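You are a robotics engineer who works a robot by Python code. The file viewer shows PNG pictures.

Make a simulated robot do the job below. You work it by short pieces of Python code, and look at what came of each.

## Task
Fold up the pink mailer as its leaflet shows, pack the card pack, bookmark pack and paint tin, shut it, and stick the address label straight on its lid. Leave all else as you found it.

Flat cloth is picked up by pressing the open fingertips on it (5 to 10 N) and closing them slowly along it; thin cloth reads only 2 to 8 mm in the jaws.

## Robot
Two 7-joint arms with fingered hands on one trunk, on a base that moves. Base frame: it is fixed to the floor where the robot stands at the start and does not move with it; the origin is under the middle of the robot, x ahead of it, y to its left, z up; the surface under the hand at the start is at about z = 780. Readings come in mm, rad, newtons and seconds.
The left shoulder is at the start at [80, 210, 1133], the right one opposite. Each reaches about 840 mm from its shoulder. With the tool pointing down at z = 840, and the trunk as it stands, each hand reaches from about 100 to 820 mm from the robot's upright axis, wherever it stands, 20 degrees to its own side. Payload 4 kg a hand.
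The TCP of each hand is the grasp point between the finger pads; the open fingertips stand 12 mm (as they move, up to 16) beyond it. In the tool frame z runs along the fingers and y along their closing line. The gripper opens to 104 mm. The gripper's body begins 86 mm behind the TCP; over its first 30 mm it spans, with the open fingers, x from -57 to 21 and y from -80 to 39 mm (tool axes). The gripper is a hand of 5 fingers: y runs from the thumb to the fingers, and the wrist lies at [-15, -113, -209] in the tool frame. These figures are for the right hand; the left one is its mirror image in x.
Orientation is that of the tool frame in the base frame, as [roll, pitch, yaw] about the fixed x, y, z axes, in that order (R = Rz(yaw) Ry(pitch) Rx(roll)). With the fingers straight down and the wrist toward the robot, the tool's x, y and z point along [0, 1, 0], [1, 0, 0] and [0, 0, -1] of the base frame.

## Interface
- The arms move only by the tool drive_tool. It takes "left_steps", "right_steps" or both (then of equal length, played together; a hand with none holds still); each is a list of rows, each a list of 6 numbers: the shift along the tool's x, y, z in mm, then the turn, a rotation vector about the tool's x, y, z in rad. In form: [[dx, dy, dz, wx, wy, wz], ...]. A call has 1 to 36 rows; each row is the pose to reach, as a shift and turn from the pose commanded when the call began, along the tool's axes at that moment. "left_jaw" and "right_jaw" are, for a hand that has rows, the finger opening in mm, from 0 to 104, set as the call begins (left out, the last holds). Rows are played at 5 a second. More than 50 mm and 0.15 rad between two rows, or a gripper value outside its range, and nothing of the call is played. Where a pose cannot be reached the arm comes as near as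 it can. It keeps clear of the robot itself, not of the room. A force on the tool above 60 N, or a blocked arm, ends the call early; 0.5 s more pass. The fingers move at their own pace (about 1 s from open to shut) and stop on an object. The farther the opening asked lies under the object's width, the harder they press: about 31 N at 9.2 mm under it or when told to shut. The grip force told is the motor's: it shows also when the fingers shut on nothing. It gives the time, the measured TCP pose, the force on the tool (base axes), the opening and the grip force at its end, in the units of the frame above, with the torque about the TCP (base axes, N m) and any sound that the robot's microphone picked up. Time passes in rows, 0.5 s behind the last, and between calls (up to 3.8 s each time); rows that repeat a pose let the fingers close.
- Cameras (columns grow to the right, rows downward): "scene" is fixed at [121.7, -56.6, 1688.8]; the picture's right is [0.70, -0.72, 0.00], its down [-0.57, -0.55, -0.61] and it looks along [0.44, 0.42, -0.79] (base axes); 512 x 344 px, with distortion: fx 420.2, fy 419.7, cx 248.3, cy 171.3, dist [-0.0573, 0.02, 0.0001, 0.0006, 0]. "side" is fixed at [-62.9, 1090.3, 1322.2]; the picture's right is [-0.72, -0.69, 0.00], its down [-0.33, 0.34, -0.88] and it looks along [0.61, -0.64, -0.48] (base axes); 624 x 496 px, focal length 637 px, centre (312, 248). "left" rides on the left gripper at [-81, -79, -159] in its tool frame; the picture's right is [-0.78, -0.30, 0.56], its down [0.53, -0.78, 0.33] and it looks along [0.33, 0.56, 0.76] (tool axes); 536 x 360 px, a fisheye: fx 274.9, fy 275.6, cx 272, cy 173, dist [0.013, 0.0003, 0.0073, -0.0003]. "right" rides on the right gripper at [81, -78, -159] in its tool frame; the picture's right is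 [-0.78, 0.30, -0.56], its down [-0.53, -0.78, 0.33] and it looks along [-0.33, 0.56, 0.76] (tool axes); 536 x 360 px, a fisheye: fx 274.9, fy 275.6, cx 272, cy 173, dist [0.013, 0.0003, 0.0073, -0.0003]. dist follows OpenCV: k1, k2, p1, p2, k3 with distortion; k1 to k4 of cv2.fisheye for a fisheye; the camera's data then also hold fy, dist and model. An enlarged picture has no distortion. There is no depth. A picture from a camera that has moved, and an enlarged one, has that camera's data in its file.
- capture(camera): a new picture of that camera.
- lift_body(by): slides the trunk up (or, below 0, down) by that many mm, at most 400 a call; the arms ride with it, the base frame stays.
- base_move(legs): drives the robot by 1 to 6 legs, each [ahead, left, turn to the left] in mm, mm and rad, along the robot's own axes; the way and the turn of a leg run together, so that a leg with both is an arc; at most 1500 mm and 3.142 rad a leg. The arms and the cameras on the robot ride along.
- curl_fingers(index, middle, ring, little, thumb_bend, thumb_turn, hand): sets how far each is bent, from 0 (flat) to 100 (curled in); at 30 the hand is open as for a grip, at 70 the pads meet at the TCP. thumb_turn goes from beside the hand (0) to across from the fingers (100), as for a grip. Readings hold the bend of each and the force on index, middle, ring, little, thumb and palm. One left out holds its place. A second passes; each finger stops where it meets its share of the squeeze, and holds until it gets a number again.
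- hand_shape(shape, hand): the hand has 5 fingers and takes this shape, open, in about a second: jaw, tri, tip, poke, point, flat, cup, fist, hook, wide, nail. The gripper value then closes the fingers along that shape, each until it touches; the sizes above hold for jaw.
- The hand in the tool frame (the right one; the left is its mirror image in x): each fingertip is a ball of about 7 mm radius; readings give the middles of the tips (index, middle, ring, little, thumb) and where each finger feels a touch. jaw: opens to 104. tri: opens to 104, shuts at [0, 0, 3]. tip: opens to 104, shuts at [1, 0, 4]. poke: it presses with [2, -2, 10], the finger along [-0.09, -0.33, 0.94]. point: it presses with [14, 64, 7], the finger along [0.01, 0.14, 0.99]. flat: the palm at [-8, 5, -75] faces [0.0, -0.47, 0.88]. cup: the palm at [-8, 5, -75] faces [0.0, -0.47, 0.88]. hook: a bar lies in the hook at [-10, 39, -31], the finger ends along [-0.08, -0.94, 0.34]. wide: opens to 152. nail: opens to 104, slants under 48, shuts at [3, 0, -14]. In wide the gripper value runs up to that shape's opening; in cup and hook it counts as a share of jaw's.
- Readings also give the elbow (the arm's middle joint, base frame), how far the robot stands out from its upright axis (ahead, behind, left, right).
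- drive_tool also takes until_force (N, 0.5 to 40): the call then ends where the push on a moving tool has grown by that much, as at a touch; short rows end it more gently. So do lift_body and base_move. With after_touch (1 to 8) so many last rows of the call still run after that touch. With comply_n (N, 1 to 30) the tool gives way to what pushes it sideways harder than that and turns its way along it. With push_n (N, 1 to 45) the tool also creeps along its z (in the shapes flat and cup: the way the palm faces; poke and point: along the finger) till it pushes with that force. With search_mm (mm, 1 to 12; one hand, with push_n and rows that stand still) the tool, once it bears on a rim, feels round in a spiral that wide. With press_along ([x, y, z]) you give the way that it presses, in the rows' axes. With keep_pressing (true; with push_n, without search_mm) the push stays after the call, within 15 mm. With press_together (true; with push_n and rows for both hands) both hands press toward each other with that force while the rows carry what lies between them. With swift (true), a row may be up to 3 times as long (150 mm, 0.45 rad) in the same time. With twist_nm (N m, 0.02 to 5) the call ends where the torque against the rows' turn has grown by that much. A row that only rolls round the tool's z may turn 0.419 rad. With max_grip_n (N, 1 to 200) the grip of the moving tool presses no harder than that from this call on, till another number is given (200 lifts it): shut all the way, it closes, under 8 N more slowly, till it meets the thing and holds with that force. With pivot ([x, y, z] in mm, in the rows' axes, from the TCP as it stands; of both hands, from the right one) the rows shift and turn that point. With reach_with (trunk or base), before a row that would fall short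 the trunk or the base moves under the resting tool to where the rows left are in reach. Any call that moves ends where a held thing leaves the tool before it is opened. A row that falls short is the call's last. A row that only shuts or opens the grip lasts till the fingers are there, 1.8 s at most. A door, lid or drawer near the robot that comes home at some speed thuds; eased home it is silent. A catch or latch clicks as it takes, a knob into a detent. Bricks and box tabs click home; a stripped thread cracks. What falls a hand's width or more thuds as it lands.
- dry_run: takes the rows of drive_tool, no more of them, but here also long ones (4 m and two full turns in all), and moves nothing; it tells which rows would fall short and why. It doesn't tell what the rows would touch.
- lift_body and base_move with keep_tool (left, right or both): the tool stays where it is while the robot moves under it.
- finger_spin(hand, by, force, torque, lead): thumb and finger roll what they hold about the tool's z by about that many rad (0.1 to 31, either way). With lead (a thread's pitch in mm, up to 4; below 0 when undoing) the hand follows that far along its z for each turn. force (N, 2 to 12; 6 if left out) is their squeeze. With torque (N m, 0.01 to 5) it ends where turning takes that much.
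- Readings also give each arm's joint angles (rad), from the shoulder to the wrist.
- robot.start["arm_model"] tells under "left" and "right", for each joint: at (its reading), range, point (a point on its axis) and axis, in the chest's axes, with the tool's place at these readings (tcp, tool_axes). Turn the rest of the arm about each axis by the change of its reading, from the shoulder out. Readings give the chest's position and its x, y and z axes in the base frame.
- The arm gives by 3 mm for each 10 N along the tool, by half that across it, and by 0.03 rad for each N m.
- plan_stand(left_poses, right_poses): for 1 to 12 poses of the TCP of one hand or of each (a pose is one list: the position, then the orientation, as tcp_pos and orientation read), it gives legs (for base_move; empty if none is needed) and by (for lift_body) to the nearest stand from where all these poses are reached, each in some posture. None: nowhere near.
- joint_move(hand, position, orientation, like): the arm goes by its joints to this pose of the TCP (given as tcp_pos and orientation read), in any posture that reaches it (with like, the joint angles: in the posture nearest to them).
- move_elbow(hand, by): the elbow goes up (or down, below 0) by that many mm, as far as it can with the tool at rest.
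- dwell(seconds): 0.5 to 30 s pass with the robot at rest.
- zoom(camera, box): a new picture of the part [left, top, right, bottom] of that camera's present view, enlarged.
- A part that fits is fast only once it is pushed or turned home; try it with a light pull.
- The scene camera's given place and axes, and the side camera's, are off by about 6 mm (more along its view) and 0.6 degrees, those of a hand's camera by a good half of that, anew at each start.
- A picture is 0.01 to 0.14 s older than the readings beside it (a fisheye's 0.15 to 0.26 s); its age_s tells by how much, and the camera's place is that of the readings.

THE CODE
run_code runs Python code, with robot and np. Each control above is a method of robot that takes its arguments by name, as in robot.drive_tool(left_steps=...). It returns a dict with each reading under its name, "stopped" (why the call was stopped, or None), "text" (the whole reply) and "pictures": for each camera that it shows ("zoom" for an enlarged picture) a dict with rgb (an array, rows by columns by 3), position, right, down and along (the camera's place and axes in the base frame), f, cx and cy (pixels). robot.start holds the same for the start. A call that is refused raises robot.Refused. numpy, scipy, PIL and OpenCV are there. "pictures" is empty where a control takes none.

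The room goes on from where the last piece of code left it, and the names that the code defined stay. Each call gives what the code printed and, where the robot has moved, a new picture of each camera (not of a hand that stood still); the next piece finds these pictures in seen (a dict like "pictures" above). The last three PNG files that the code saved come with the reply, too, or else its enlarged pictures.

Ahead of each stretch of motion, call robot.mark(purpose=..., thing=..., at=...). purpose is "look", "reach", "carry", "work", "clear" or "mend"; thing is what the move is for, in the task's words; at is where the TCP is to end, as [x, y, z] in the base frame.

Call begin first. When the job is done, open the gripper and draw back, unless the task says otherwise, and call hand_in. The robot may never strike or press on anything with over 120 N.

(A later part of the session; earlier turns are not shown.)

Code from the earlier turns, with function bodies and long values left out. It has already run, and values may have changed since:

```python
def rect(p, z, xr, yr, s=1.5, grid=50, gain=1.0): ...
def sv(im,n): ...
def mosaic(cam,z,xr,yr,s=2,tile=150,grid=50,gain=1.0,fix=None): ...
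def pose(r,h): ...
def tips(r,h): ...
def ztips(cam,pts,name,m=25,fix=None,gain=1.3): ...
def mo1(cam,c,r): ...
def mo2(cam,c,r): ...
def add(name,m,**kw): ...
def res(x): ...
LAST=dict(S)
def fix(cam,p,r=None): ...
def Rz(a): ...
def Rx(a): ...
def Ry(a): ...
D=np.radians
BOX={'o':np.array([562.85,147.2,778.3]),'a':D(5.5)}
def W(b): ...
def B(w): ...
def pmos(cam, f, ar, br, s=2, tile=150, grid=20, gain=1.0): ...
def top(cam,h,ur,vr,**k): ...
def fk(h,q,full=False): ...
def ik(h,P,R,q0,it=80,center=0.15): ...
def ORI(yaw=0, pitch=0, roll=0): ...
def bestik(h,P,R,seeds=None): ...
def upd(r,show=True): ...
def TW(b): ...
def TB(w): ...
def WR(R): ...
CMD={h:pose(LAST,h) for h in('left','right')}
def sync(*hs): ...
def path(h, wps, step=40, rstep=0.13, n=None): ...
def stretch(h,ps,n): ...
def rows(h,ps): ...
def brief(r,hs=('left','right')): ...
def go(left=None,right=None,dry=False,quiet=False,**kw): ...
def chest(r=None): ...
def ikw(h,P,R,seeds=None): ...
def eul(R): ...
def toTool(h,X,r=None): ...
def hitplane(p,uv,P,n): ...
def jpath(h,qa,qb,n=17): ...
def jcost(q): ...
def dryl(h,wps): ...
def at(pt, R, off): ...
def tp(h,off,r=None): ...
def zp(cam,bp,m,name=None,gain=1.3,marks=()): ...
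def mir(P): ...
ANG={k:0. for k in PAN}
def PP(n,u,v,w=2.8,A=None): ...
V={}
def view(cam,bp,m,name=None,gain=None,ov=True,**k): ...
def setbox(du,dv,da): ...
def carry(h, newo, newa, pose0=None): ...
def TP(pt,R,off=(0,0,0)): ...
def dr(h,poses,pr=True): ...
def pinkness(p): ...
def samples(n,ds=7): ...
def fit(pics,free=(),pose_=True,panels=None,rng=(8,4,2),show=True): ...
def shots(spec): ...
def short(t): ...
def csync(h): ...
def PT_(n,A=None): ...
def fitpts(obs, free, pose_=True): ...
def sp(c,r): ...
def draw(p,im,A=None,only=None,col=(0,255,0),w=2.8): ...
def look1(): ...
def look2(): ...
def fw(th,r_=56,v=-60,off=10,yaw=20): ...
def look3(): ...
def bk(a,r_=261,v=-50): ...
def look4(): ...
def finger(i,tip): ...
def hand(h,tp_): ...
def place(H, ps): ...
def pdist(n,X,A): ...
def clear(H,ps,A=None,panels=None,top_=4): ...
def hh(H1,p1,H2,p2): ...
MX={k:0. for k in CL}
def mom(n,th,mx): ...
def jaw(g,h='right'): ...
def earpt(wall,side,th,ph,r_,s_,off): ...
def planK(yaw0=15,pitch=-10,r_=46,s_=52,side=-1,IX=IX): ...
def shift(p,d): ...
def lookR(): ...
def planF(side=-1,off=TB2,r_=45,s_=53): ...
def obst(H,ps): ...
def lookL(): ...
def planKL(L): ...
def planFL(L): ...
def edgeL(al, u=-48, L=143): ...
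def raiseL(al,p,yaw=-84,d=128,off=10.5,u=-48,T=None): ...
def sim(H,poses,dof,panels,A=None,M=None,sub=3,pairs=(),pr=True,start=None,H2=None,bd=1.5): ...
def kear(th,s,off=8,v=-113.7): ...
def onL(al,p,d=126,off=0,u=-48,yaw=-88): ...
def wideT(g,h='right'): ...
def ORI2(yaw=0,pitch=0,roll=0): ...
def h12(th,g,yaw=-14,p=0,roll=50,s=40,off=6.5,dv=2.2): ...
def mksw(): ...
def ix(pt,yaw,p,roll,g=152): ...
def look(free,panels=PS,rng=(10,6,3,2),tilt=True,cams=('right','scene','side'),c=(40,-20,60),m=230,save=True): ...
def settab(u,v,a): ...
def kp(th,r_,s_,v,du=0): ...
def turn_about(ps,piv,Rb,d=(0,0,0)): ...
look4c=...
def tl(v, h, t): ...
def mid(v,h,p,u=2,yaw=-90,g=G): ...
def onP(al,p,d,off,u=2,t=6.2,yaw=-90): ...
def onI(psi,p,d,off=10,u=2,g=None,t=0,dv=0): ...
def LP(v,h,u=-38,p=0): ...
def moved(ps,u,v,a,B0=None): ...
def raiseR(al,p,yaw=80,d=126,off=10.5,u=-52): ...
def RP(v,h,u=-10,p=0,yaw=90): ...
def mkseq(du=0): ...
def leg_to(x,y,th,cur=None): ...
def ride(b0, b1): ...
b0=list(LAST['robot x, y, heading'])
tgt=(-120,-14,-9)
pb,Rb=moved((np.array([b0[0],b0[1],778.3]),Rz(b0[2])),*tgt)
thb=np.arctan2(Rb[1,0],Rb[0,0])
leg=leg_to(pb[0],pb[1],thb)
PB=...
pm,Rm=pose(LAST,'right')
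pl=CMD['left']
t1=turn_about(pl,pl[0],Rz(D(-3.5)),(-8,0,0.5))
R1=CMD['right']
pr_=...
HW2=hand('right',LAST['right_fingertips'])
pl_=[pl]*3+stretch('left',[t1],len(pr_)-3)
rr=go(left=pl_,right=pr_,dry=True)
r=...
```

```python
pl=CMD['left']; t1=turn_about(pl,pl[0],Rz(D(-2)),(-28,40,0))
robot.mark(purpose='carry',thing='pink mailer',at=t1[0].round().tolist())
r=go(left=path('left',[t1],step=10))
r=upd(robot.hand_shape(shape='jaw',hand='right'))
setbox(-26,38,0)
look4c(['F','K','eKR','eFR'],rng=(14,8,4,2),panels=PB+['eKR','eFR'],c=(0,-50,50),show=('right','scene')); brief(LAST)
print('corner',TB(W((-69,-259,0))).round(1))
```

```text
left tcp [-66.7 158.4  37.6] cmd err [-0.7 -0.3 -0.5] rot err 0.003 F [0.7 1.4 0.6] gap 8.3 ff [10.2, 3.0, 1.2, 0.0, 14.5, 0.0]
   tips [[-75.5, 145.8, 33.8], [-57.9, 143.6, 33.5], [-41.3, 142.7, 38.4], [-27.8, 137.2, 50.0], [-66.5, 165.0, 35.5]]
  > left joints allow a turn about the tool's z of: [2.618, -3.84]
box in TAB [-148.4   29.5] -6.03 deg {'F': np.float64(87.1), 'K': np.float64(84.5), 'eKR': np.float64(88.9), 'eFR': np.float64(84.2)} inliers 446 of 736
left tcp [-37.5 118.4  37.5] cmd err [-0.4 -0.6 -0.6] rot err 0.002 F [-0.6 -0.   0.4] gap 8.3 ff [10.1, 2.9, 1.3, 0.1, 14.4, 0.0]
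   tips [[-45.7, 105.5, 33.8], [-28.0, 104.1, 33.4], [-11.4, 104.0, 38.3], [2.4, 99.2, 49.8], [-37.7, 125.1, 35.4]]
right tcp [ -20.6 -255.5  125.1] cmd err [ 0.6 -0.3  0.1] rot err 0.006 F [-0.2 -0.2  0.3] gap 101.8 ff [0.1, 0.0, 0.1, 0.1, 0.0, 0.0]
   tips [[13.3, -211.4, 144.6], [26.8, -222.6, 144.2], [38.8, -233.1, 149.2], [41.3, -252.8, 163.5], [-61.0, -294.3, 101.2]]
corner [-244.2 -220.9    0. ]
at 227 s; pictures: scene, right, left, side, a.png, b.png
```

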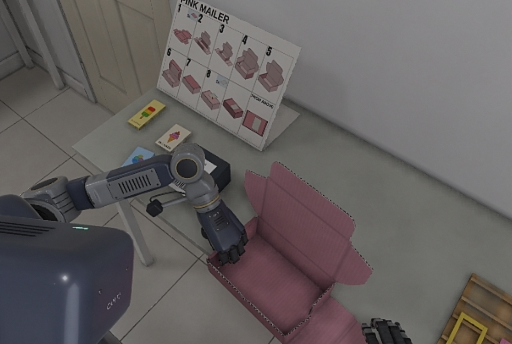

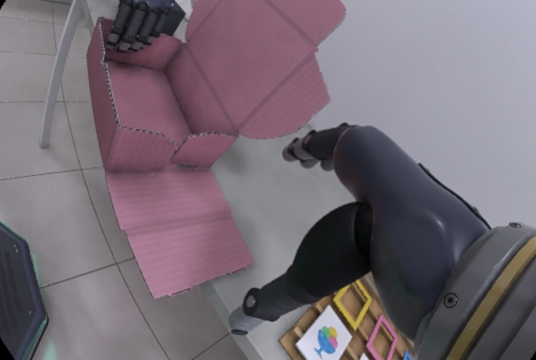

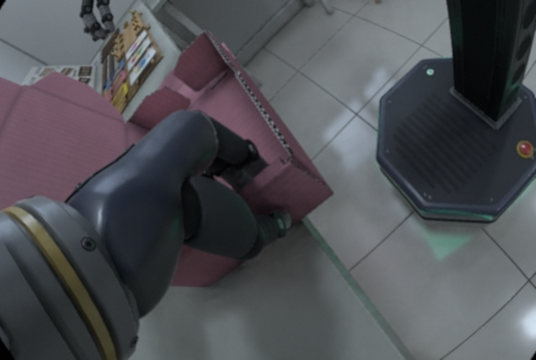

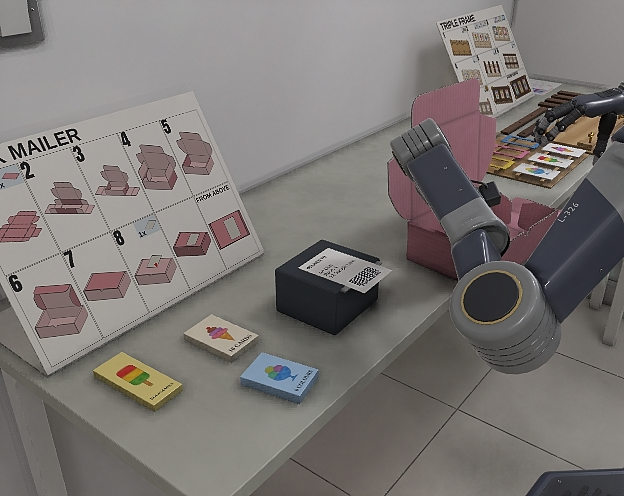

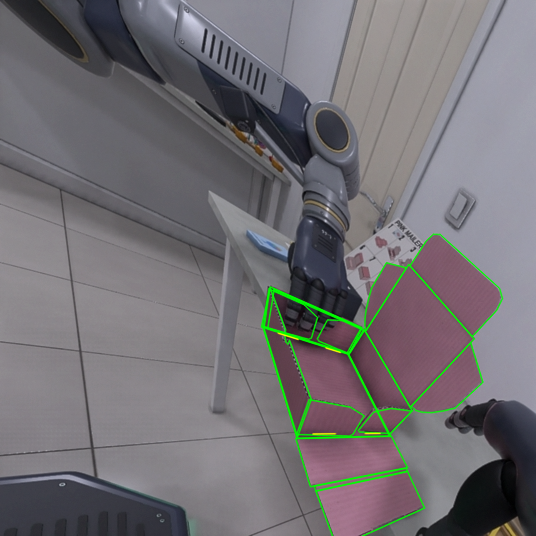

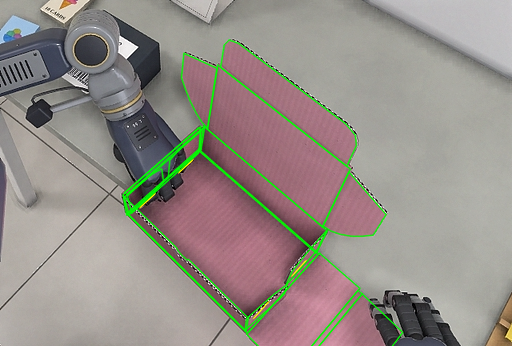

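```python
csync('left'); csync('right')
G=56; HRg=hand('right',jaw(G)); TRg=jaw(G)[4]
def raiseR(al,p,yaw=84,d=126,off=10.5,u=-44):
    a=D(al); pt=np.array([u,-(117+d*np.cos(a)+off*np.sin(a)),1.4+d*np.sin(a)-off*np.cos(a)])
    return at(pt,ORI(yaw,p),TRg)
c0=raiseR(0,50,d=162,off=16); c1=raiseR(0,50,d=126,off=15)
pr_=path('right',[RP(-258,85,-40,38,68),shift(c0,(0,-2,22)),c0],step=25)
def LP(v,h,u=-38,p=0,yaw=-90): return (W((u,v,h)),WR(ORI(yaw,p)))
pl_=[CMD['left']]+path('left',[LP(112,38,-28,0,-94),LP(96,36,-12,-2,-92),LP(77,26,2,-3),(*LP(76,12,2,-3),5)],step=14)
HL104=hand('left',jaw(104,'left'))
print([clear(HL104,p,top_=1)[0] for p in pl_]); print([ (clear(HRg,p,top_=1)[0],obst(HRg,p)[0]) for p in pr_])
rr=go(left=pl_,right=pr_,dry=True)
if rr['text'].startswith('every'):
    robot.mark(purpose='reach',thing='right side wall of the pink mailer',at=c0[0].round().tolist())
    r=go(left=pl_,right=pr_,left_jaw=104,right_jaw=56,max_grip_n=200)
    look4c(['F','K'],rng=(8,4,2),panels=PB+['eKR','eFR'],c=(0,-50,50),show=('scene',)); brief(LAST)
    view('right',(-30,-200,10),110,'b.png')
```

```text
left cmd - measured [0.  0.5 0.4] [ 0.02 -0.03 -0.11]
right cmd - measured [-0.6 -0.  -0.1] [-0.08 -0.06 -0.3 ]
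[(15.7, 'F', 'idx3'), (23.4, 'base', 'mid3'), (21.4, 'base', 'mid3'), (14.3, 'oL', 'th2'), (3.6, 'oL', 'th2'), (-6.7, 'oL', 'th2'), (-8.9, 'oL', 'th2'), (-11.2, 'oL', 'th1'), (-12.4, 'sL', 'th1')]
[((87.1, 'iR', 'th3'), 118.6), ((75.7, 'iR', 'th3'), 112.7), ((64.4, 'iR', 'th3'), 108.0), ((53.3, 'iR', 'th3'), 104.2), ((37.2, 'iR', 'th3'), 94.8), ((22.8, 'iR', 'th3'), 86.5), ((13.5, 'iR', 'th3'), 54.3), ((15.8, 'iR', 'th3'), 44.8)]
9 rows: every row is in reach
left fingertips at the last pose, as now bent (base frame): [[409.0, 225.0, 786.0], [426.0, 225.0, 786.0], [442.0, 227.0, 791.0], [457.0, 224.0, 802.0], [414.0, 244.0, 789.0]]
right fingertips at the last pose, as now bent (base frame): [[367.0, -55.0, 836.0], [384.0, -56.0, 837.0], [399.0, -60.0, 841.0], [413.0, -79.0, 848.0], [362.0, -133.0, 746.0]]
left tcp [ 3.4 74.8 19.8] cmd err [ 1.4 -1.2  7.8] rot err 0.030 F [ 0.3  3.8 13.8] gap 97.1 ff [0.0, 13.7, 0.0, 0.0, 0.6, 0.0]
   tips [[-2.0, 15.8, 15.6], [14.6, 18.0, 13.9], [31.8, 15.2, 18.7], [45.8, 17.6, 37.6], [3.2, 134.6, 20.0]]
right tcp [ -40.2 -258.9   17.1] cmd err [ 1.6 -0.6  2.2] rot err 0.006 F [ 0.  -0.7  0.3] gap 55.1 ff [0.0, 0.0, 0.1, 0.0, 0.0, 0.1]
   tips [[-42.8, -232.5, 40.5], [-27.0, -234.9, 41.3], [-10.2, -238.7, 43.8], [3.1, -248.3, 52.8], [-42.2, -279.4, -12.1]]
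  > left joints allow a turn about the tool's z of: [2.618, -2.269]
  > right joints allow a turn about the tool's z of: [1.047, -1.396]
box in TAB [-141.4   15.5] -6.81 deg {'F': np.float64(86.6), 'K': np.float64(84.4)} inliers 384 of 590
left tcp [-6.2 87.9 19.8] cmd err [ 1.4 -1.2  7.8] rot err 0.030 F [ 0.2  3.8 13.8] gap 97.1 ff [0.0, 13.7, 0.0, 0.0, 0.6, 0.0]
   tips [[-10.8, 28.8, 15.6], [5.8, 31.2, 13.9], [23.0, 28.6, 18.7], [36.9, 31.2, 37.6], [-7.2, 147.7, 20.0]]
right tcp [ -45.3 -246.4   17.1] cmd err [ 1.6 -0.6  2.2] rot err 0.006 F [ 0.  -0.7  0.3] gap 55.1 ff [0.0, 0.0, 0.1, 0.0, 0.0, 0.1]
   tips [[-48.3, -220.0, 40.5], [-32.4, -222.2, 41.3], [-15.5, -225.8, 43.8], [-2.1, -235.2, 52.8], [-47.1, -266.9, -12.1]]
  > left joints allow a turn about the tool's z of: [2.618, -2.269]
  > right joints allow a turn about the tool's z of: [1.047, -1.396]
at 232 s; pictures: scene, right, left, side, a.png, b.png
```

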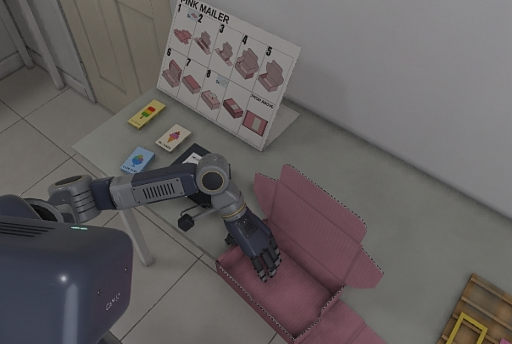

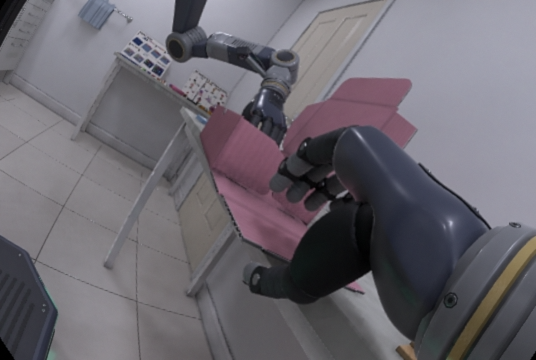

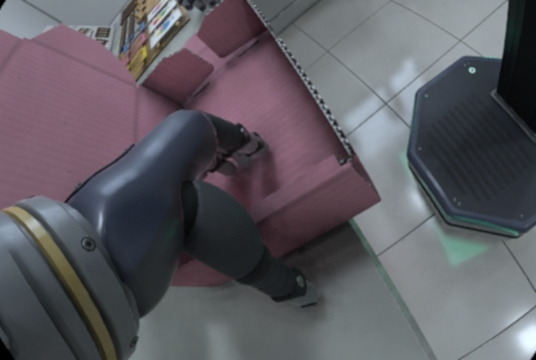

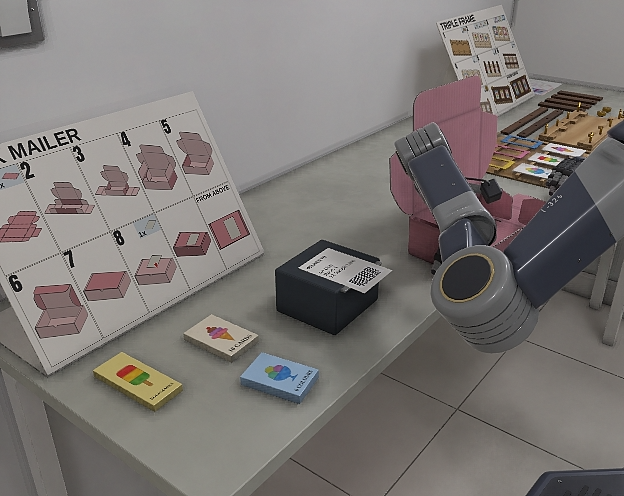

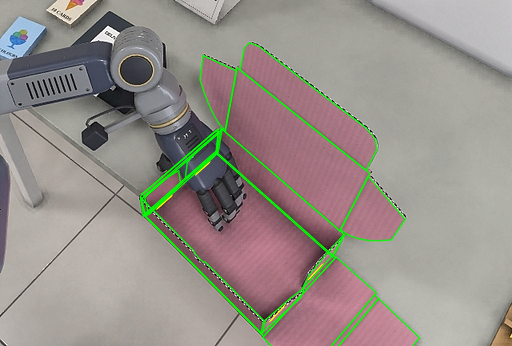

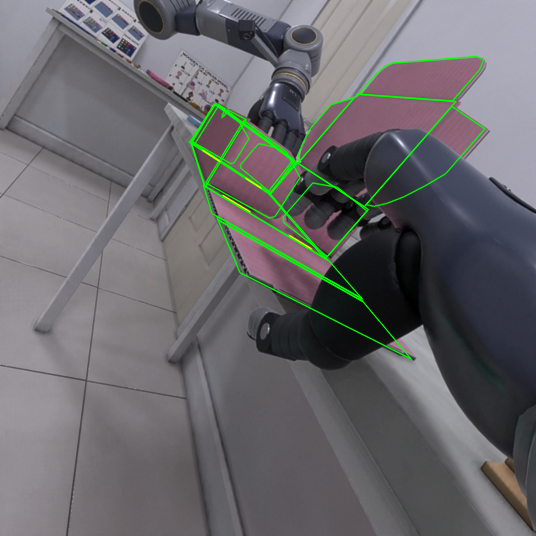

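```python
G=52; HRg=hand('right',jaw(G)); TRg=jaw(G)[4]; TMR=jaw(G)[1]
def midR(v,h,p,u=-5,yaw=90,g=None): return at((u,-v,h),ORI(yaw,p),jaw(g or G)[1])
def onPR(al,p,d,off,u=-5,yaw=90):
    a=D(al); return midR(117+d*np.cos(a)+off*np.sin(a),1.4+d*np.sin(a)-off*np.cos(a),p,u,yaw)
def onIR(psi,p,d,off=9.5,u=-5,g=None):
    s=D(psi); k=min(psi,90); hv,hh_=117-6.6*np.sin(D(k)),70.1+6.6*np.cos(D(k))
    return midR(hv-d*np.sin(s)+off*np.cos(s),hh_+d*np.cos(s)+off*np.sin(s),p,u,g=g)
c1=raiseR(0,50,d=126,off=15)
upR=[raiseR(a,p) for a,p in [(10,50),(20,48),(30,45),(40,42),(50,38),(60,34),(70,30),(78,28)]]
LIM={'oR':(-5,91),'sR':(-20,100),'iR':(-20,120)}
A,M,log=sim(HRg,[CMD['right'],c1]+upR,['oR','sR','iR'],['oR','sR','iR'])
rnd=[midR(165,140,29,-28,85),midR(215,135,30,-22,85),midR(248,116,31,-16,85),midR(250,85,32,-10,85),onPR(38,32,122,26,-6,85)]
old=CMD['right']; CMD['right']=upR[-1]; p2=path('right',rnd,step=30); CMD['right']=old
for rest in (34,48):
    print(rest,[(clear(HRg,p,dict(ANG,oR=rest),top_=1)[0][0],obst(HRg,p)[0]) for p in p2])
pushR=[onPR(a,p,d,o,-5,y) for a,p,d,o,y in [(48,32,122,20,86),(58,31,122,17,87),(68,28,122,14,88),(77,25,122,12,90),(86,22,122,10.5,90)]]
rollR=[onIR(ps,p,d) for ps,p,d in [(12,20,46),(24,17,45),(38,14,44),(52,10,43),(66,6,42),(80,3,41),(94,0,40)]]
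A,M,log=sim(HRg,[rnd[-1]]+pushR+rollR,['oR','sR','iR'],['oR','sR','iR'],A=dict(ANG,oR=38),M=dict(MX,oR=70,sR=9,iR=8))
HLc=hand('left',LAST['left_fingertips']); print([hh(HRg,p,HLc,pose(LAST,'left'))[0] for p in rollR])
dr('right',[c1]+upR+p2+pushR+rollR)
```

```text
{'oR': 0, 'sR': 0, 'iR': 0} [] [(40.9, 'table', 'lit3')] (44.8, 'tray', 'wrist')
{'oR': 1, 'sR': 0, 'iR': 0} [('iR', 'th3', [-46.0, -261.0], -0.0)] [(32.4, 'table', 'ring3')] (40.4, 'tray', 'wrist')
{'oR': 8, 'sR': 4, 'iR': 3} [('iR', 'th3', [-46.0, -262.0], -0.1)] [(59.0, 'table', 'ring3')] (52.4, 'tray', 'wrist')
{'oR': 15, 'sR': 7, 'iR': 6} [('iR', 'th3', [-44.0, -242.0], -0.2)] [(68.5, 'eFR', 'idx3')] (69.4, 'tray', 'wrist')
{'oR': 23, 'sR': 8, 'iR': 7} [('iR', 'th3', [-44.0, -243.0], -0.2)] [(65.3, 'eFR', 'idx3')] (91.4, 'tray', 'wrist')
{'oR': 33, 'sR': 8, 'iR': 7} [('iR', 'th3', [-44.0, -243.0], -0.2)] [(64.4, 'eFR', 'idx3')] (114.4, 'tray', 'wrist')
{'oR': 43, 'sR': 9, 'iR': 8} [('iR', 'th3', [-44.0, -243.0], -0.2)] [(64.9, 'eFR', 'idx3')] (138.9, 'tray', 'flange')
{'oR': 52, 'sR': 9, 'iR': 8} [('iR', 'th3', [-44.0, -243.0], -0.2)] [(68.2, 'eFR', 'mid3')] (161.3, 'tray', 'flange')
{'oR': 62, 'sR': 9, 'iR': 8} [('iR', 'th3', [-44.0, -243.0], -0.2)] [(61.6, 'eFR', 'th3')] (182.9, 'tray', 'wrist')
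{'oR': 70, 'sR': 10, 'iR': 9} [('iR', 'th3', [-44.0, -243.0], -0.3)] [(56.0, 'eFR', 'th3')] (193.9, 'tray', 'wrist')
34 [(52.7, 180.3), (35.9, 161.7), (19.6, 144.6), (18.1, 128.0), (34.3, 112.4), (35.8, 97.1), (28.9, 83.4), (15.6, 71.6), (6.6, 61.5), (-6.2, 56.9), (-9.5, 54.0)]
48 [(19.3, 180.3), (1.8, 161.7), (1.1, 144.6), (25.6, 128.0), (19.6, 112.4), (18.4, 97.1), (27.4, 83.4), (25.4, 71.6), (25.1, 61.5), (18.7, 56.9), (12.8, 54.0)]
{'oR': 41, 'sR': 1, 'iR': 1} [('iR', 'mid2', [-7.0, -263.0], -0.0)] [(48.2, 'table', 'mid3')] (54.0, 'tray', 'th2')
{'oR': 49, 'sR': 3, 'iR': 3} [('iR', 'mid2', [-6.0, -262.0], -0.1)] [(70.9, 'table', 'mid3')] (66.5, 'tray', 'th2')
{'oR': 56, 'sR': 5, 'iR': 5} [('iR', 'mid2', [-6.0, -260.0], -0.1)] [(64.5, 'dR', 'lit2')] (84.4, 'tray', 'th2')
{'oR': 64, 'sR': 7, 'iR': 6} [('iR', 'mid2', [-5.0, -252.0], -0.0)] [(54.4, 'dR', 'lit3')] (105.9, 'tray', 'th2')
{'oR': 72, 'sR': 9, 'iR': 8} [('iR', 'mid2', [-5.0, -253.0], -0.1)] [(51.1, 'dR', 'lit3')] (124.7, 'tray', 'th2')
{'oR': 81, 'sR': 9, 'iR': 8} [('iR', 'mid2', [-5.0, -254.0], -0.1)] [(50.7, 'eFR', 'idx3')] (144.1, 'tray', 'th2')
{'oR': 89, 'sR': 9, 'iR': 8} [('iR', 'mid2', [-5.0, -254.0], -0.1)] [(49.5, 'eFR', 'idx3')] (161.9, 'tray', 'th2')
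{'oR': 91, 'sR': 12, 'iR': 11} [('iR', 'mid2', [-5.0, -254.0], -0.1)] [(48.5, 'eFR', 'idx3')] (171.1, 'tray', 'th2')
{'oR': 92, 'sR': 21, 'iR': 14} [('iR', 'mid3', [-5.0, -235.0], -0.3)] [(44.4, 'eFR', 'th3')] (179.8, 'tray', 'th2')
{'oR': 92, 'sR': 35, 'iR': 15} [('iR', 'mid3', [-5.0, -234.0], -0.4)] [(36.3, 'eFR', 'th3')] (187.1, 'tray', 'th2')
{'oR': 91, 'sR': 49, 'iR': 16} [('iR', 'mid3', [-5.0, -233.0], -0.4)] [(28.5, 'eFR', 'th3')] (192.1, 'tray', 'th2')
{'oR': 91, 'sR': 62, 'iR': 18} [('iR', 'mid3', [-5.0, -232.0], -0.4)] [(20.4, 'eFR', 'th3')] (194.1, 'tray', 'th2')
{'oR': 91, 'sR': 77, 'iR': 17} [('iR', 'mid3', [-5.0, -231.0], -0.4)] [(13.9, 'eFR', 'th3')] (194.1, 'tray', 'th2')
[139.7, 128.6, 115.3, 102.0, 89.8, 79.9, 73.4]
every row is in reach
at 234 s; pictures: scene, side
```

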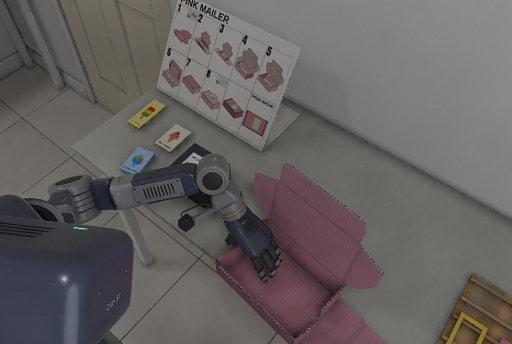

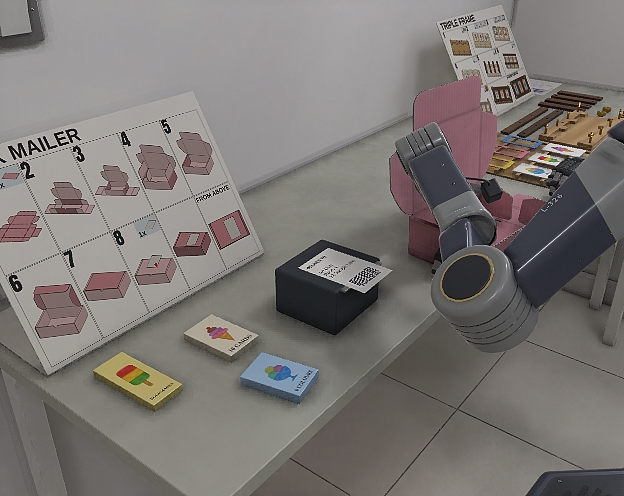

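```python
rnd=[(*midR(165,146,29,-28,85),28),(*midR(215,141,30,-22,85),28),(*midR(250,118,31,-16,85),28),(*midR(255,72,32,-10,85),28),(*onPR(37,32,122,27,-6,85),22)]
pp=path('right',[c1]+upR+rnd+pushR[:2],step=23); print(len(pp))
robot.mark(purpose='work',thing='right side wall of the pink mailer',at=pp[-1][0].round().tolist())
r=go(right=pp,right_jaw=52); brief(r,['left'])
ANG.update(oR=56,sR=5,iR=5); MX.update(oR=70,sR=9,iR=8)
look4c(['F','K','oR','eFR','eKR'],rng=(10,6,3,2),panels=PB+['eKR','eFR'],c=(0,-70,60),show=('scene','right','left'))
```

```text
25
right tcp [ -18.8 -226.6   83. ] cmd err [-1.2 -0.8  0.7] rot err 0.006 F [-0.6 -2.2  2.2] gap 53.3 ff [0.0, 3.7, 0.1, 0.0, 0.0, 0.1]
   tips [[-22.5, -195.6, 96.9], [-5.3, -194.5, 97.9], [8.6, -199.6, 100.3], [24.7, -205.0, 111.9], [-20.2, -253.8, 62.6]]
  > right joints allow a turn about the tool's z of: [1.396, -2.094]
left tcp [-6.9 90.8 17.6] cmd err [0.7 1.7 5.6] rot err 0.026 F [-0.3  6.1 12.8] gap 92.2 ff [0.0, 10.9, 0.0, 0.0, 1.7, 0.1]
   tips [[-11.4, 31.7, 13.1], [4.6, 32.2, 12.4], [22.4, 31.6, 16.1], [36.4, 34.1, 35.0], [-8.1, 147.7, 18.4]]
  > right joints allow a turn about the tool's z of: [1.396, -2.094]
box in TAB [-140.1   20.1] -6.45 deg {'F': np.float64(86.9), 'K': np.float64(84.5), 'oR': np.float64(52.8), 'eFR': np.float64(88.4), 'eKR': np.float64(92.0)} inliers 383 of 590
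at 240 s; pictures: scene, right, left, side, a.png, b.png, c.png
```

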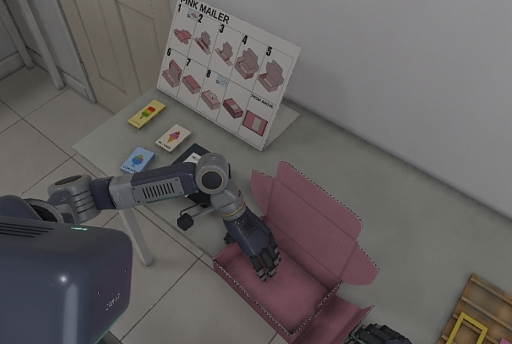

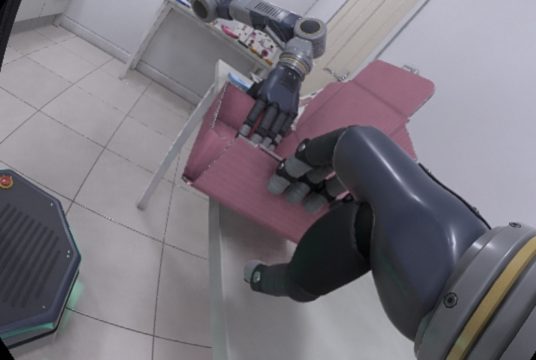

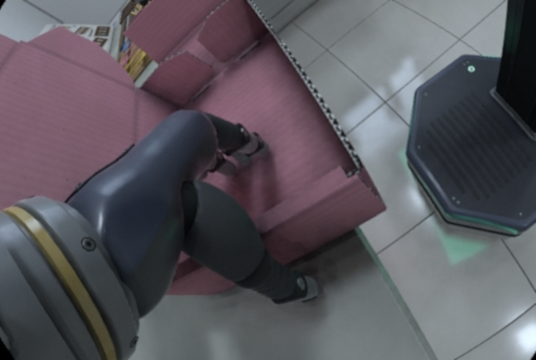

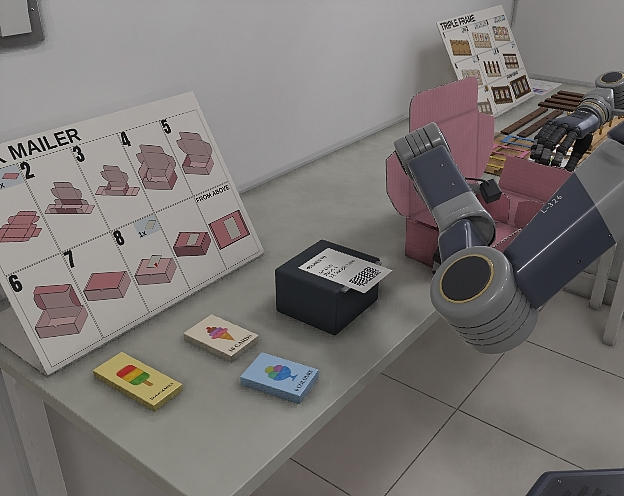

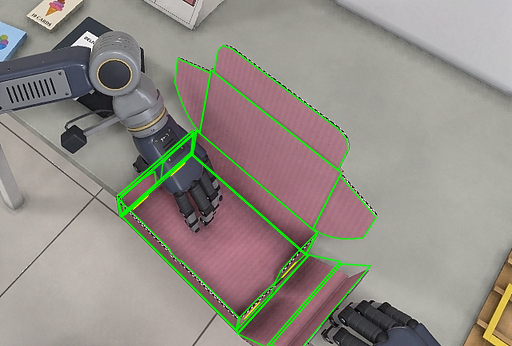

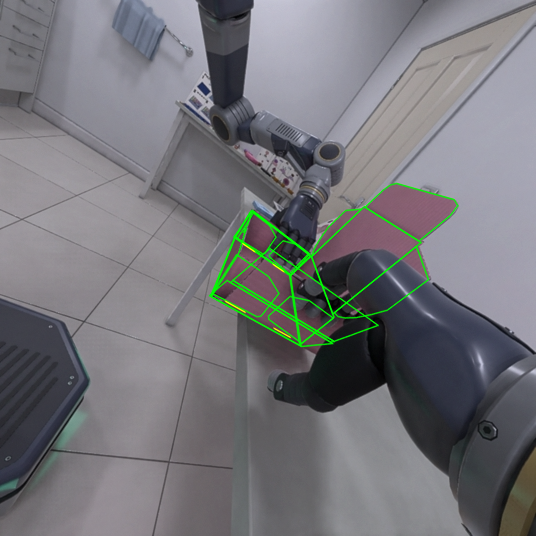

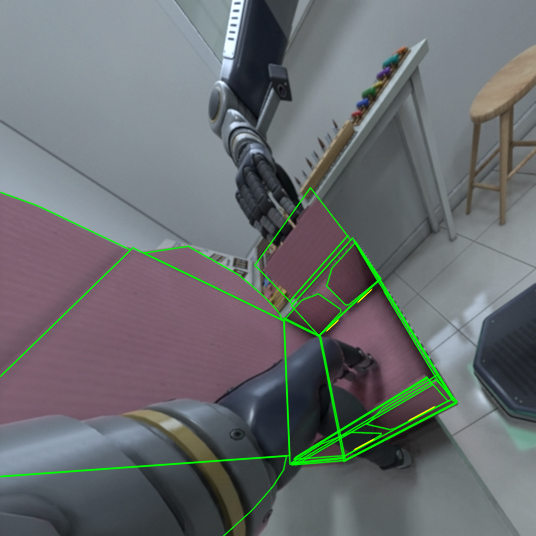

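```python
pm,Rm=pose(LAST,'right'); print(LAST['right_touch'],[B(pm+Rm@np.array(t)).round() for t in LAST['right_touch'] if t]); brief(LAST,['right'])
print(PP('iR',0,-259,1.4).round(),PP('iR',40,-261.7,1.4).round())
view('scene',(0,-200,110),60,'a.png',ov=False); view('left',(0,-200,105),70,'b.png',ov=False); view('right',(-15,-200,105),60,'c.png',ov=False)
```

```text
[None, [-11.2, 49.8, -1.4], None, None, None] [array([  -7., -190.,  110.])]
right tcp [ -20.9 -231.2   83. ] cmd err [-1.2 -0.8  0.7] rot err 0.006 F [-0.7 -2.2  2.2] gap 53.3 ff [0.0, 3.7, 0.1, 0.0, 0.0, 0.1]
   tips [[-24.5, -200.2, 96.9], [-7.3, -199.2, 97.9], [6.6, -204.3, 100.3], [22.6, -209.9, 111.9], [-22.6, -258.4, 62.6]]
  > right joints allow a turn about the tool's z of: [1.396, -2.094]
[   0. -192.  121.] [  40. -194.  123.]
at 243 s; pictures: a.png, b.png, c.png
```

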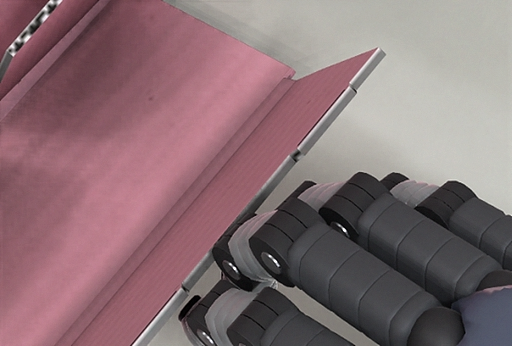

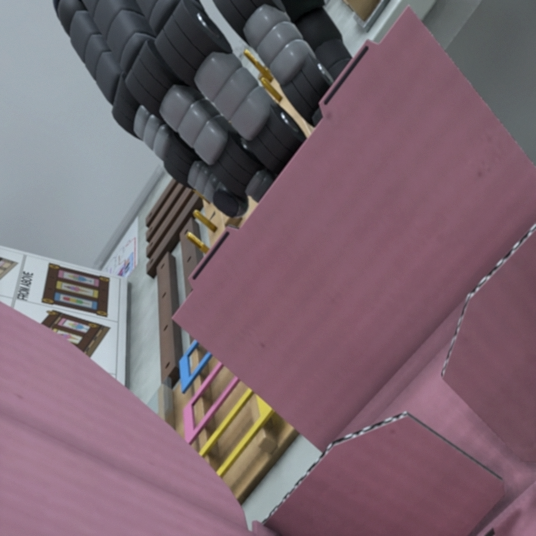

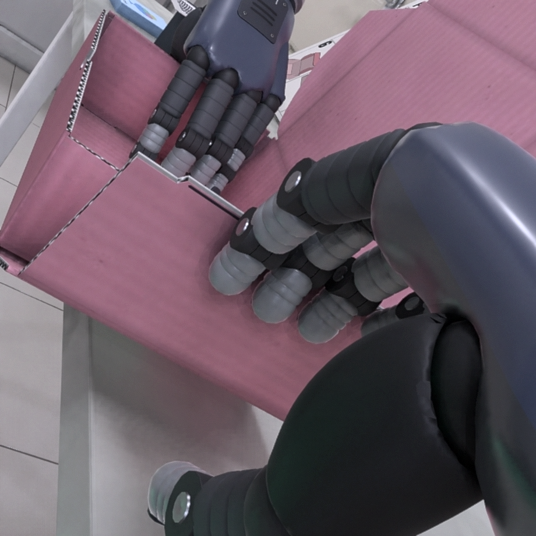

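```python
ANG.update(oR=35,sR=22,iR=20)
fit([V['left'],V['right'],V['scene']],free=['oR','sR','iR'],pose_=False,panels=['oR','iR'],rng=(8,4,2))
pushR=[onPR(a,p,d,o,-6,y) for a,p,d,o,y in [(62,30,128,15,88),(70,27,129,13,89),(78,24,128,12,90),(87,21,126,10.5,90)]]
rollR=[onIR(ps,p,d,u=-6) for ps,p,d in [(14,19,48),(26,16,46)]]
pp=path('right',pushR+rollR,step=14)
r=go(right=pp); brief(r,['left']); print(r.get('right_touch'))
ANG.update(oR=89,sR=15,iR=13)
look4c(['F','K','oR','sR','iR'],rng=(8,4,2),panels=PB,c=(0,-70,60),show=('scene','right','left'))
```

```text
box in TAB [-140.1   20.1] -6.45 deg {'oR': np.float64(32.9), 'sR': np.float64(21.0), 'iR': np.float64(22.6)} inliers 56 of 78
right tcp [ -17.1 -135.8  117.2] cmd err [-0.1 -0.5  0.9] rot err 0.005 F [ 0.6 -1.1  0.6] gap 52.4 ff [0.1, 0.8, 0.0, 0.1, 0.1, 0.0]
   tips [[-22.6, -102.5, 122.5], [-6.5, -103.0, 123.2], [8.7, -103.7, 126.2], [25.0, -105.0, 138.6], [-17.0, -167.5, 104.7]]
  > right joints allow a turn about the tool's z of: [0.524, -2.618]
left tcp [-6.  83.8 16.9] cmd err [ 1.9 -0.6  4.9] rot err 0.026 F [ 0.6  4.7 12. ] gap 92.3 ff [0.0, 10.7, 0.0, 0.0, 2.7, 0.1]
   tips [[-10.9, 24.8, 12.4], [5.1, 25.1, 11.7], [22.9, 24.4, 15.4], [37.0, 26.8, 34.3], [-7.2, 139.6, 16.1]]
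  > right joints allow a turn about the tool's z of: [0.524, -2.618]
[None, [-10.6, 51.2, -1.6], None, None, None]
box in TAB [-140.2   20.4] -6.55 deg {'F': np.float64(86.9), 'K': np.float64(84.4), 'oR': np.float64(88.3), 'sR': np.float64(-1.4), 'iR': np.float64(32.0)} inliers 355 of 548
at 248 s; pictures: scene, right, side, a.png, b.png, c.png
```

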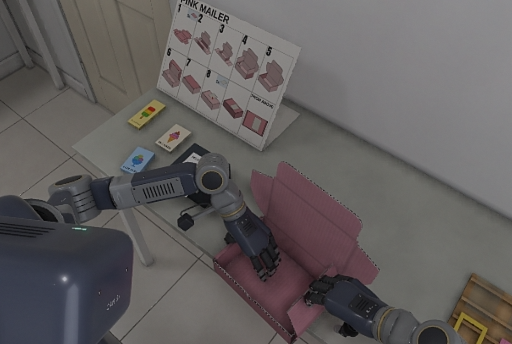

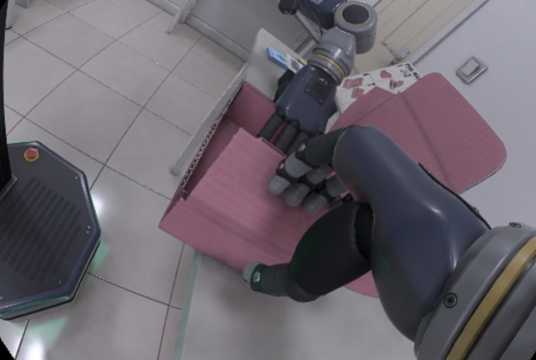

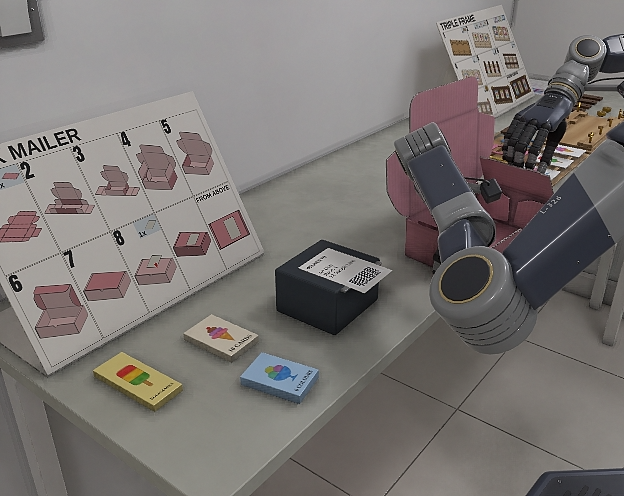

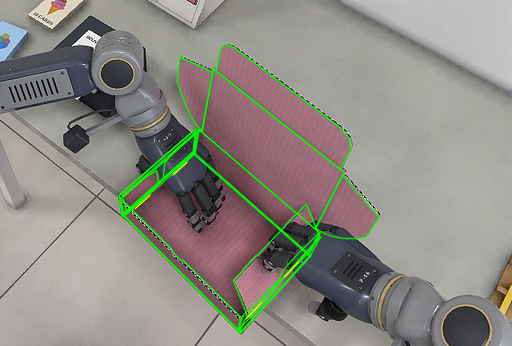

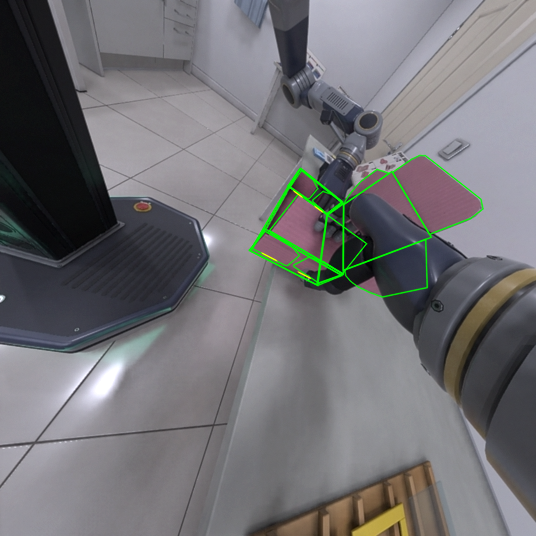

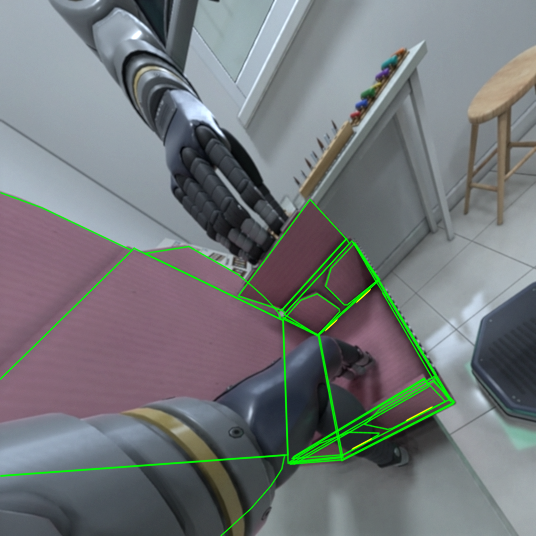

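```python
robot.mark(purpose='work',thing='right inner wall of the pink mailer',at=W((-17,-112,38)).round().tolist())
rollR=[onIR(ps,p,d,off=9.3,u=-6,g=45) for ps,p,d in [(40,13,44),(54,9,42.5),(68,5,41),(82,2,40),(96,0,39.5),(108,0,39)]]
r=go(right=path('right',rollR,step=11),right_jaw=45,max_grip_n=18)
if not r['stopped']:
    r=go(right=path('right',[RP(-101.5,60,-17),RP(-103,50,-17)],step=7),right_jaw=38)
    print(r.get('right_touch'))
ANG.update(oR=87,sR=85,iR=55)
look4c(['F','K','oR','sR','iR'],rng=(8,4,2),panels=PB,c=(0,-70,50),show=('scene',))
view('left',(0,-95,40),90,'b.png',ov=False); view('right',(-50,-100,45),80,'c.png',ov=False)
```

```text
right tcp [-16.6 -99.4  71.9] cmd err [0.4 0.6 1. ] rot err 0.004 F [-0.1 -0.4  3.6] gap 44.9 ff [0.0, 2.5, 0.0, 0.0, 0.1, 0.0]
   tips [[-22.6, -69.5, 67.9], [-4.9, -69.7, 67.9], [10.5, -69.1, 71.5], [25.7, -66.9, 84.5], [-17.0, -129.7, 68.0]]
  > right joints allow a turn about the tool's z of: [0.0, -2.793]
right tcp [ -16.8 -102.4   51.4] cmd err [0.2 0.6 1.4] rot err 0.006 F [-0.8  0.6  2.7] gap 35.7 ff [1.8, 0.0, 0.8, 0.0, 0.6, 0.0]
   tips [[-22.7, -78.1, 48.6], [-6.8, -76.6, 48.1], [10.2, -80.3, 51.6], [25.8, -78.6, 63.4], [-16.8, -126.1, 48.2]]
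  > right joints allow a turn about the tool's z of: [0.175, -2.793]
[[6.2, 20.1, 6.7], None, [-28.6, 19.9, 6.9], None, [-0.1, -16.5, 2.8]]
box in TAB [-140.4   17.6] -6.35 deg {'F': np.float64(86.9), 'K': np.float64(85.0), 'oR': np.float64(84.0), 'sR': np.float64(75.4), 'iR': np.float64(62.0)} inliers 330 of 522
at 254 s; pictures: scene, right, side, a.png, b.png, c.png
```

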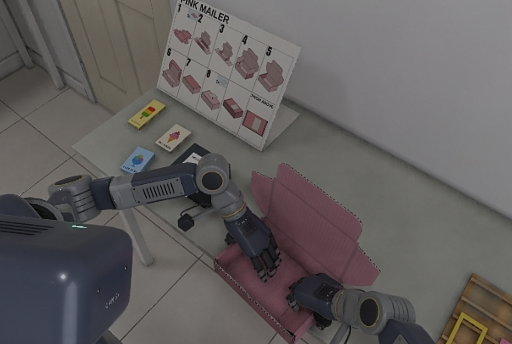

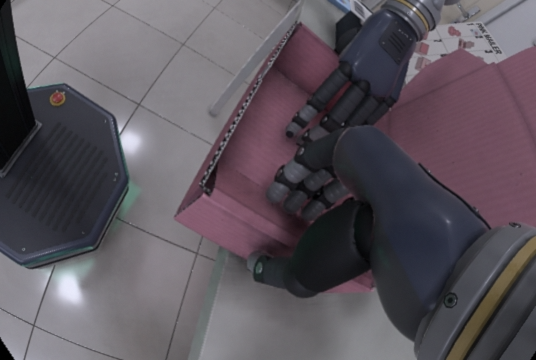

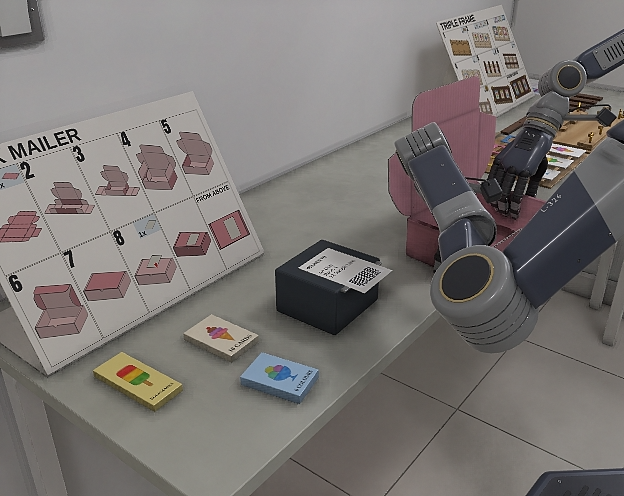

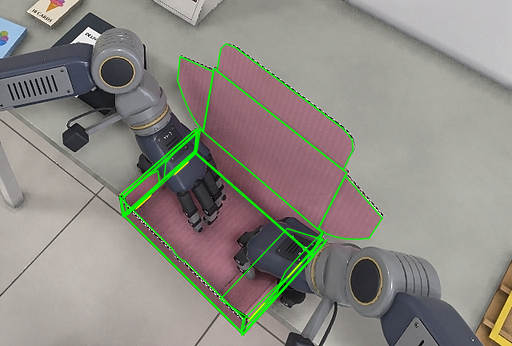

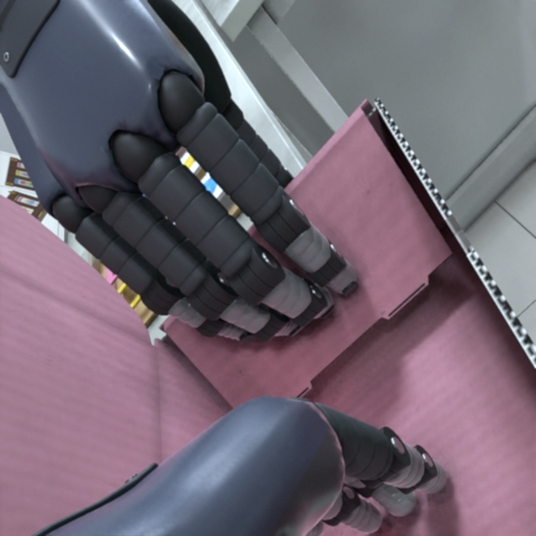

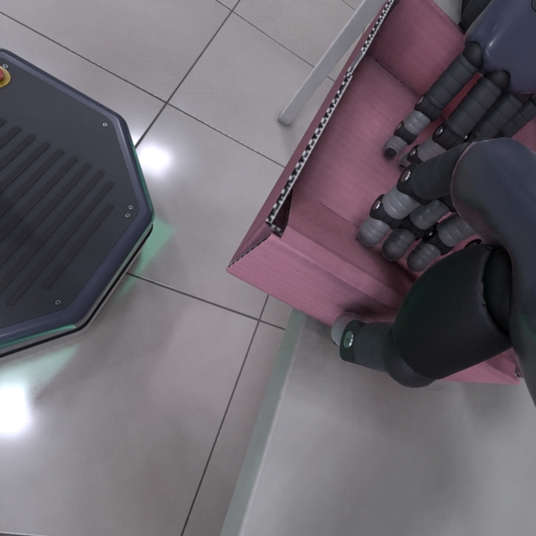

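```python
settab(-140.2,19.8,-6.5)
r=go(right=path('right',[RP(-106,44,-17),RP(-109.5,38.5,-17)],step=4),right_jaw=22,max_grip_n=16); print(r.get('right_touch'))
if not r['stopped']:
    pp=path('right',[RP(-111.5,38.5,-17,2),RP(-113.5,39,-17,5)],step=1.5); pp+=[pp[-1]]*2
    r=go(right=pp,right_jaw=0,max_grip_n=16); print(r.get('right_touch'))
view('left',(0,-108,25),75,'b.png',ov=False,gain=1.5)
```

```text
right tcp [ -16.7 -109.5   38.4] cmd err [ 0.3  0.  -0.1] rot err 0.004 F [-0.2  1.1  2.2] gap 27.8 ff [2.6, 0.1, 0.2, 0.0, 1.4, 0.0]
   tips [[-23.2, -89.4, 33.7], [-5.6, -87.8, 35.7], [10.3, -89.6, 37.4], [26.7, -90.2, 50.4], [-16.2, -125.5, 36.6]]
  > right joints allow a turn about the tool's z of: [0.175, -2.793]
[[5.8, 15.1, 5.8], None, [-27.6, 13.9, 2.1], None, [-0.1, -9.2, 2.1]]
right tcp [ -17.1 -112.9   37.4] cmd err [-0.1  0.6 -1.6] rot err 0.005 F [0.8 3.2 0.2] gap 19.5 ff [8.2, 3.8, 1.4, 0.6, 11.2, 0.0]
   tips [[-22.2, -94.2, 35.1], [-6.2, -94.7, 35.7], [10.7, -94.2, 39.4], [24.9, -97.9, 50.5], [-17.0, -124.5, 35.6]]
  > right joints allow a turn about the tool's z of: [0.349, -2.793]
[[5.7, 12.7, 4.7], [-11.1, 12.6, 5.3], [-28.1, 11.9, -0.3], [-41.9, 10.2, -10.3], [0.3, -5.4, 1.7]]
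at 259 s; pictures: scene, right, side, b.png
```

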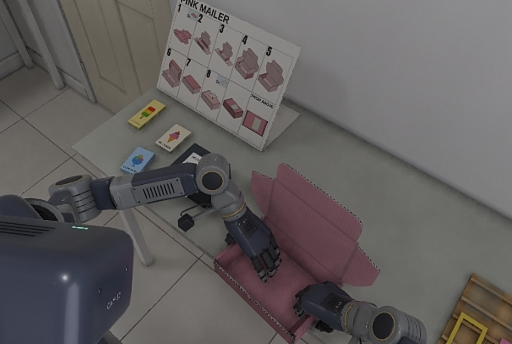

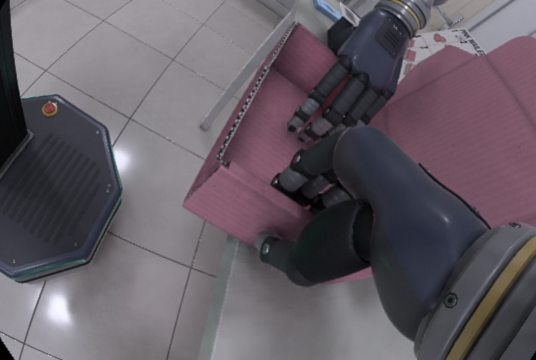

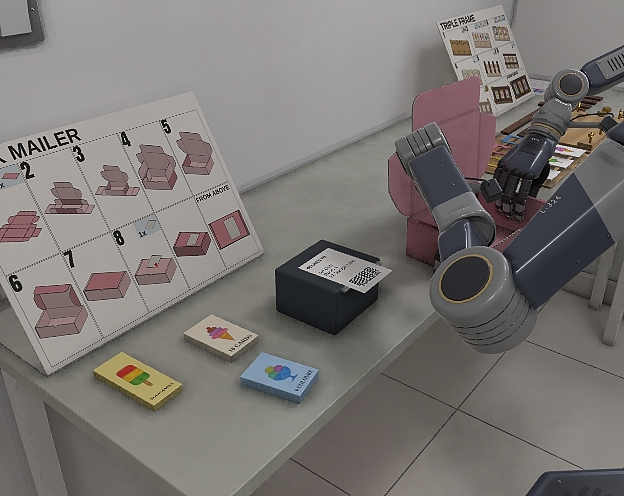

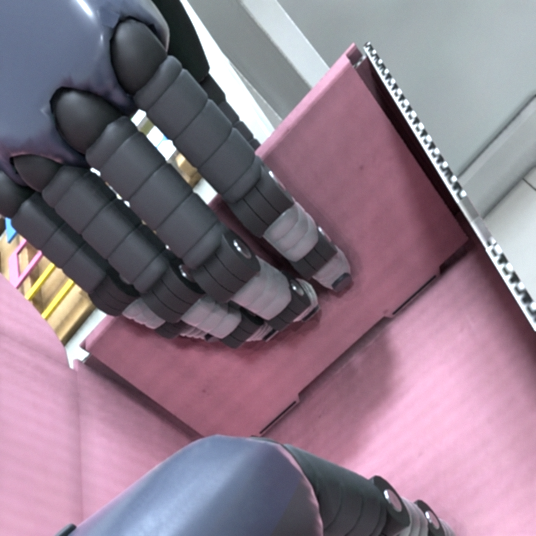

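```python
pp=path('right',[RP(-115,41,-17,8)],step=1.5); pp+=[pp[-1]]*2
r=go(right=pp,max_grip_n=24); print(r.get('right_touch'))
view('left',(0,-108,15),65,'b.png',ov=False,gain=1.5)
```

```text
right tcp [ -17.4 -114.3   40.2] cmd err [-0.4  0.7 -0.8] rot err 0.002 F [0.9 1.8 0.3] gap 10.2 ff [11.4, 4.7, 0.4, 1.6, 17.5, 0.1]
   tips [[-25.7, -103.0, 39.2], [-5.9, -103.1, 39.6], [9.6, -101.8, 42.4], [25.0, -102.6, 54.7], [-18.9, -121.8, 37.3]]
  > right joints allow a turn about the tool's z of: [0.349, -2.793]
[[8.3, 5.4, 3.1], [-11.1, 5.8, 2.1], None, [-41.5, 7.2, -13.6], [1.2, -3.1, 0.8]]
at 263 s; pictures: scene, right, side, b.png
```

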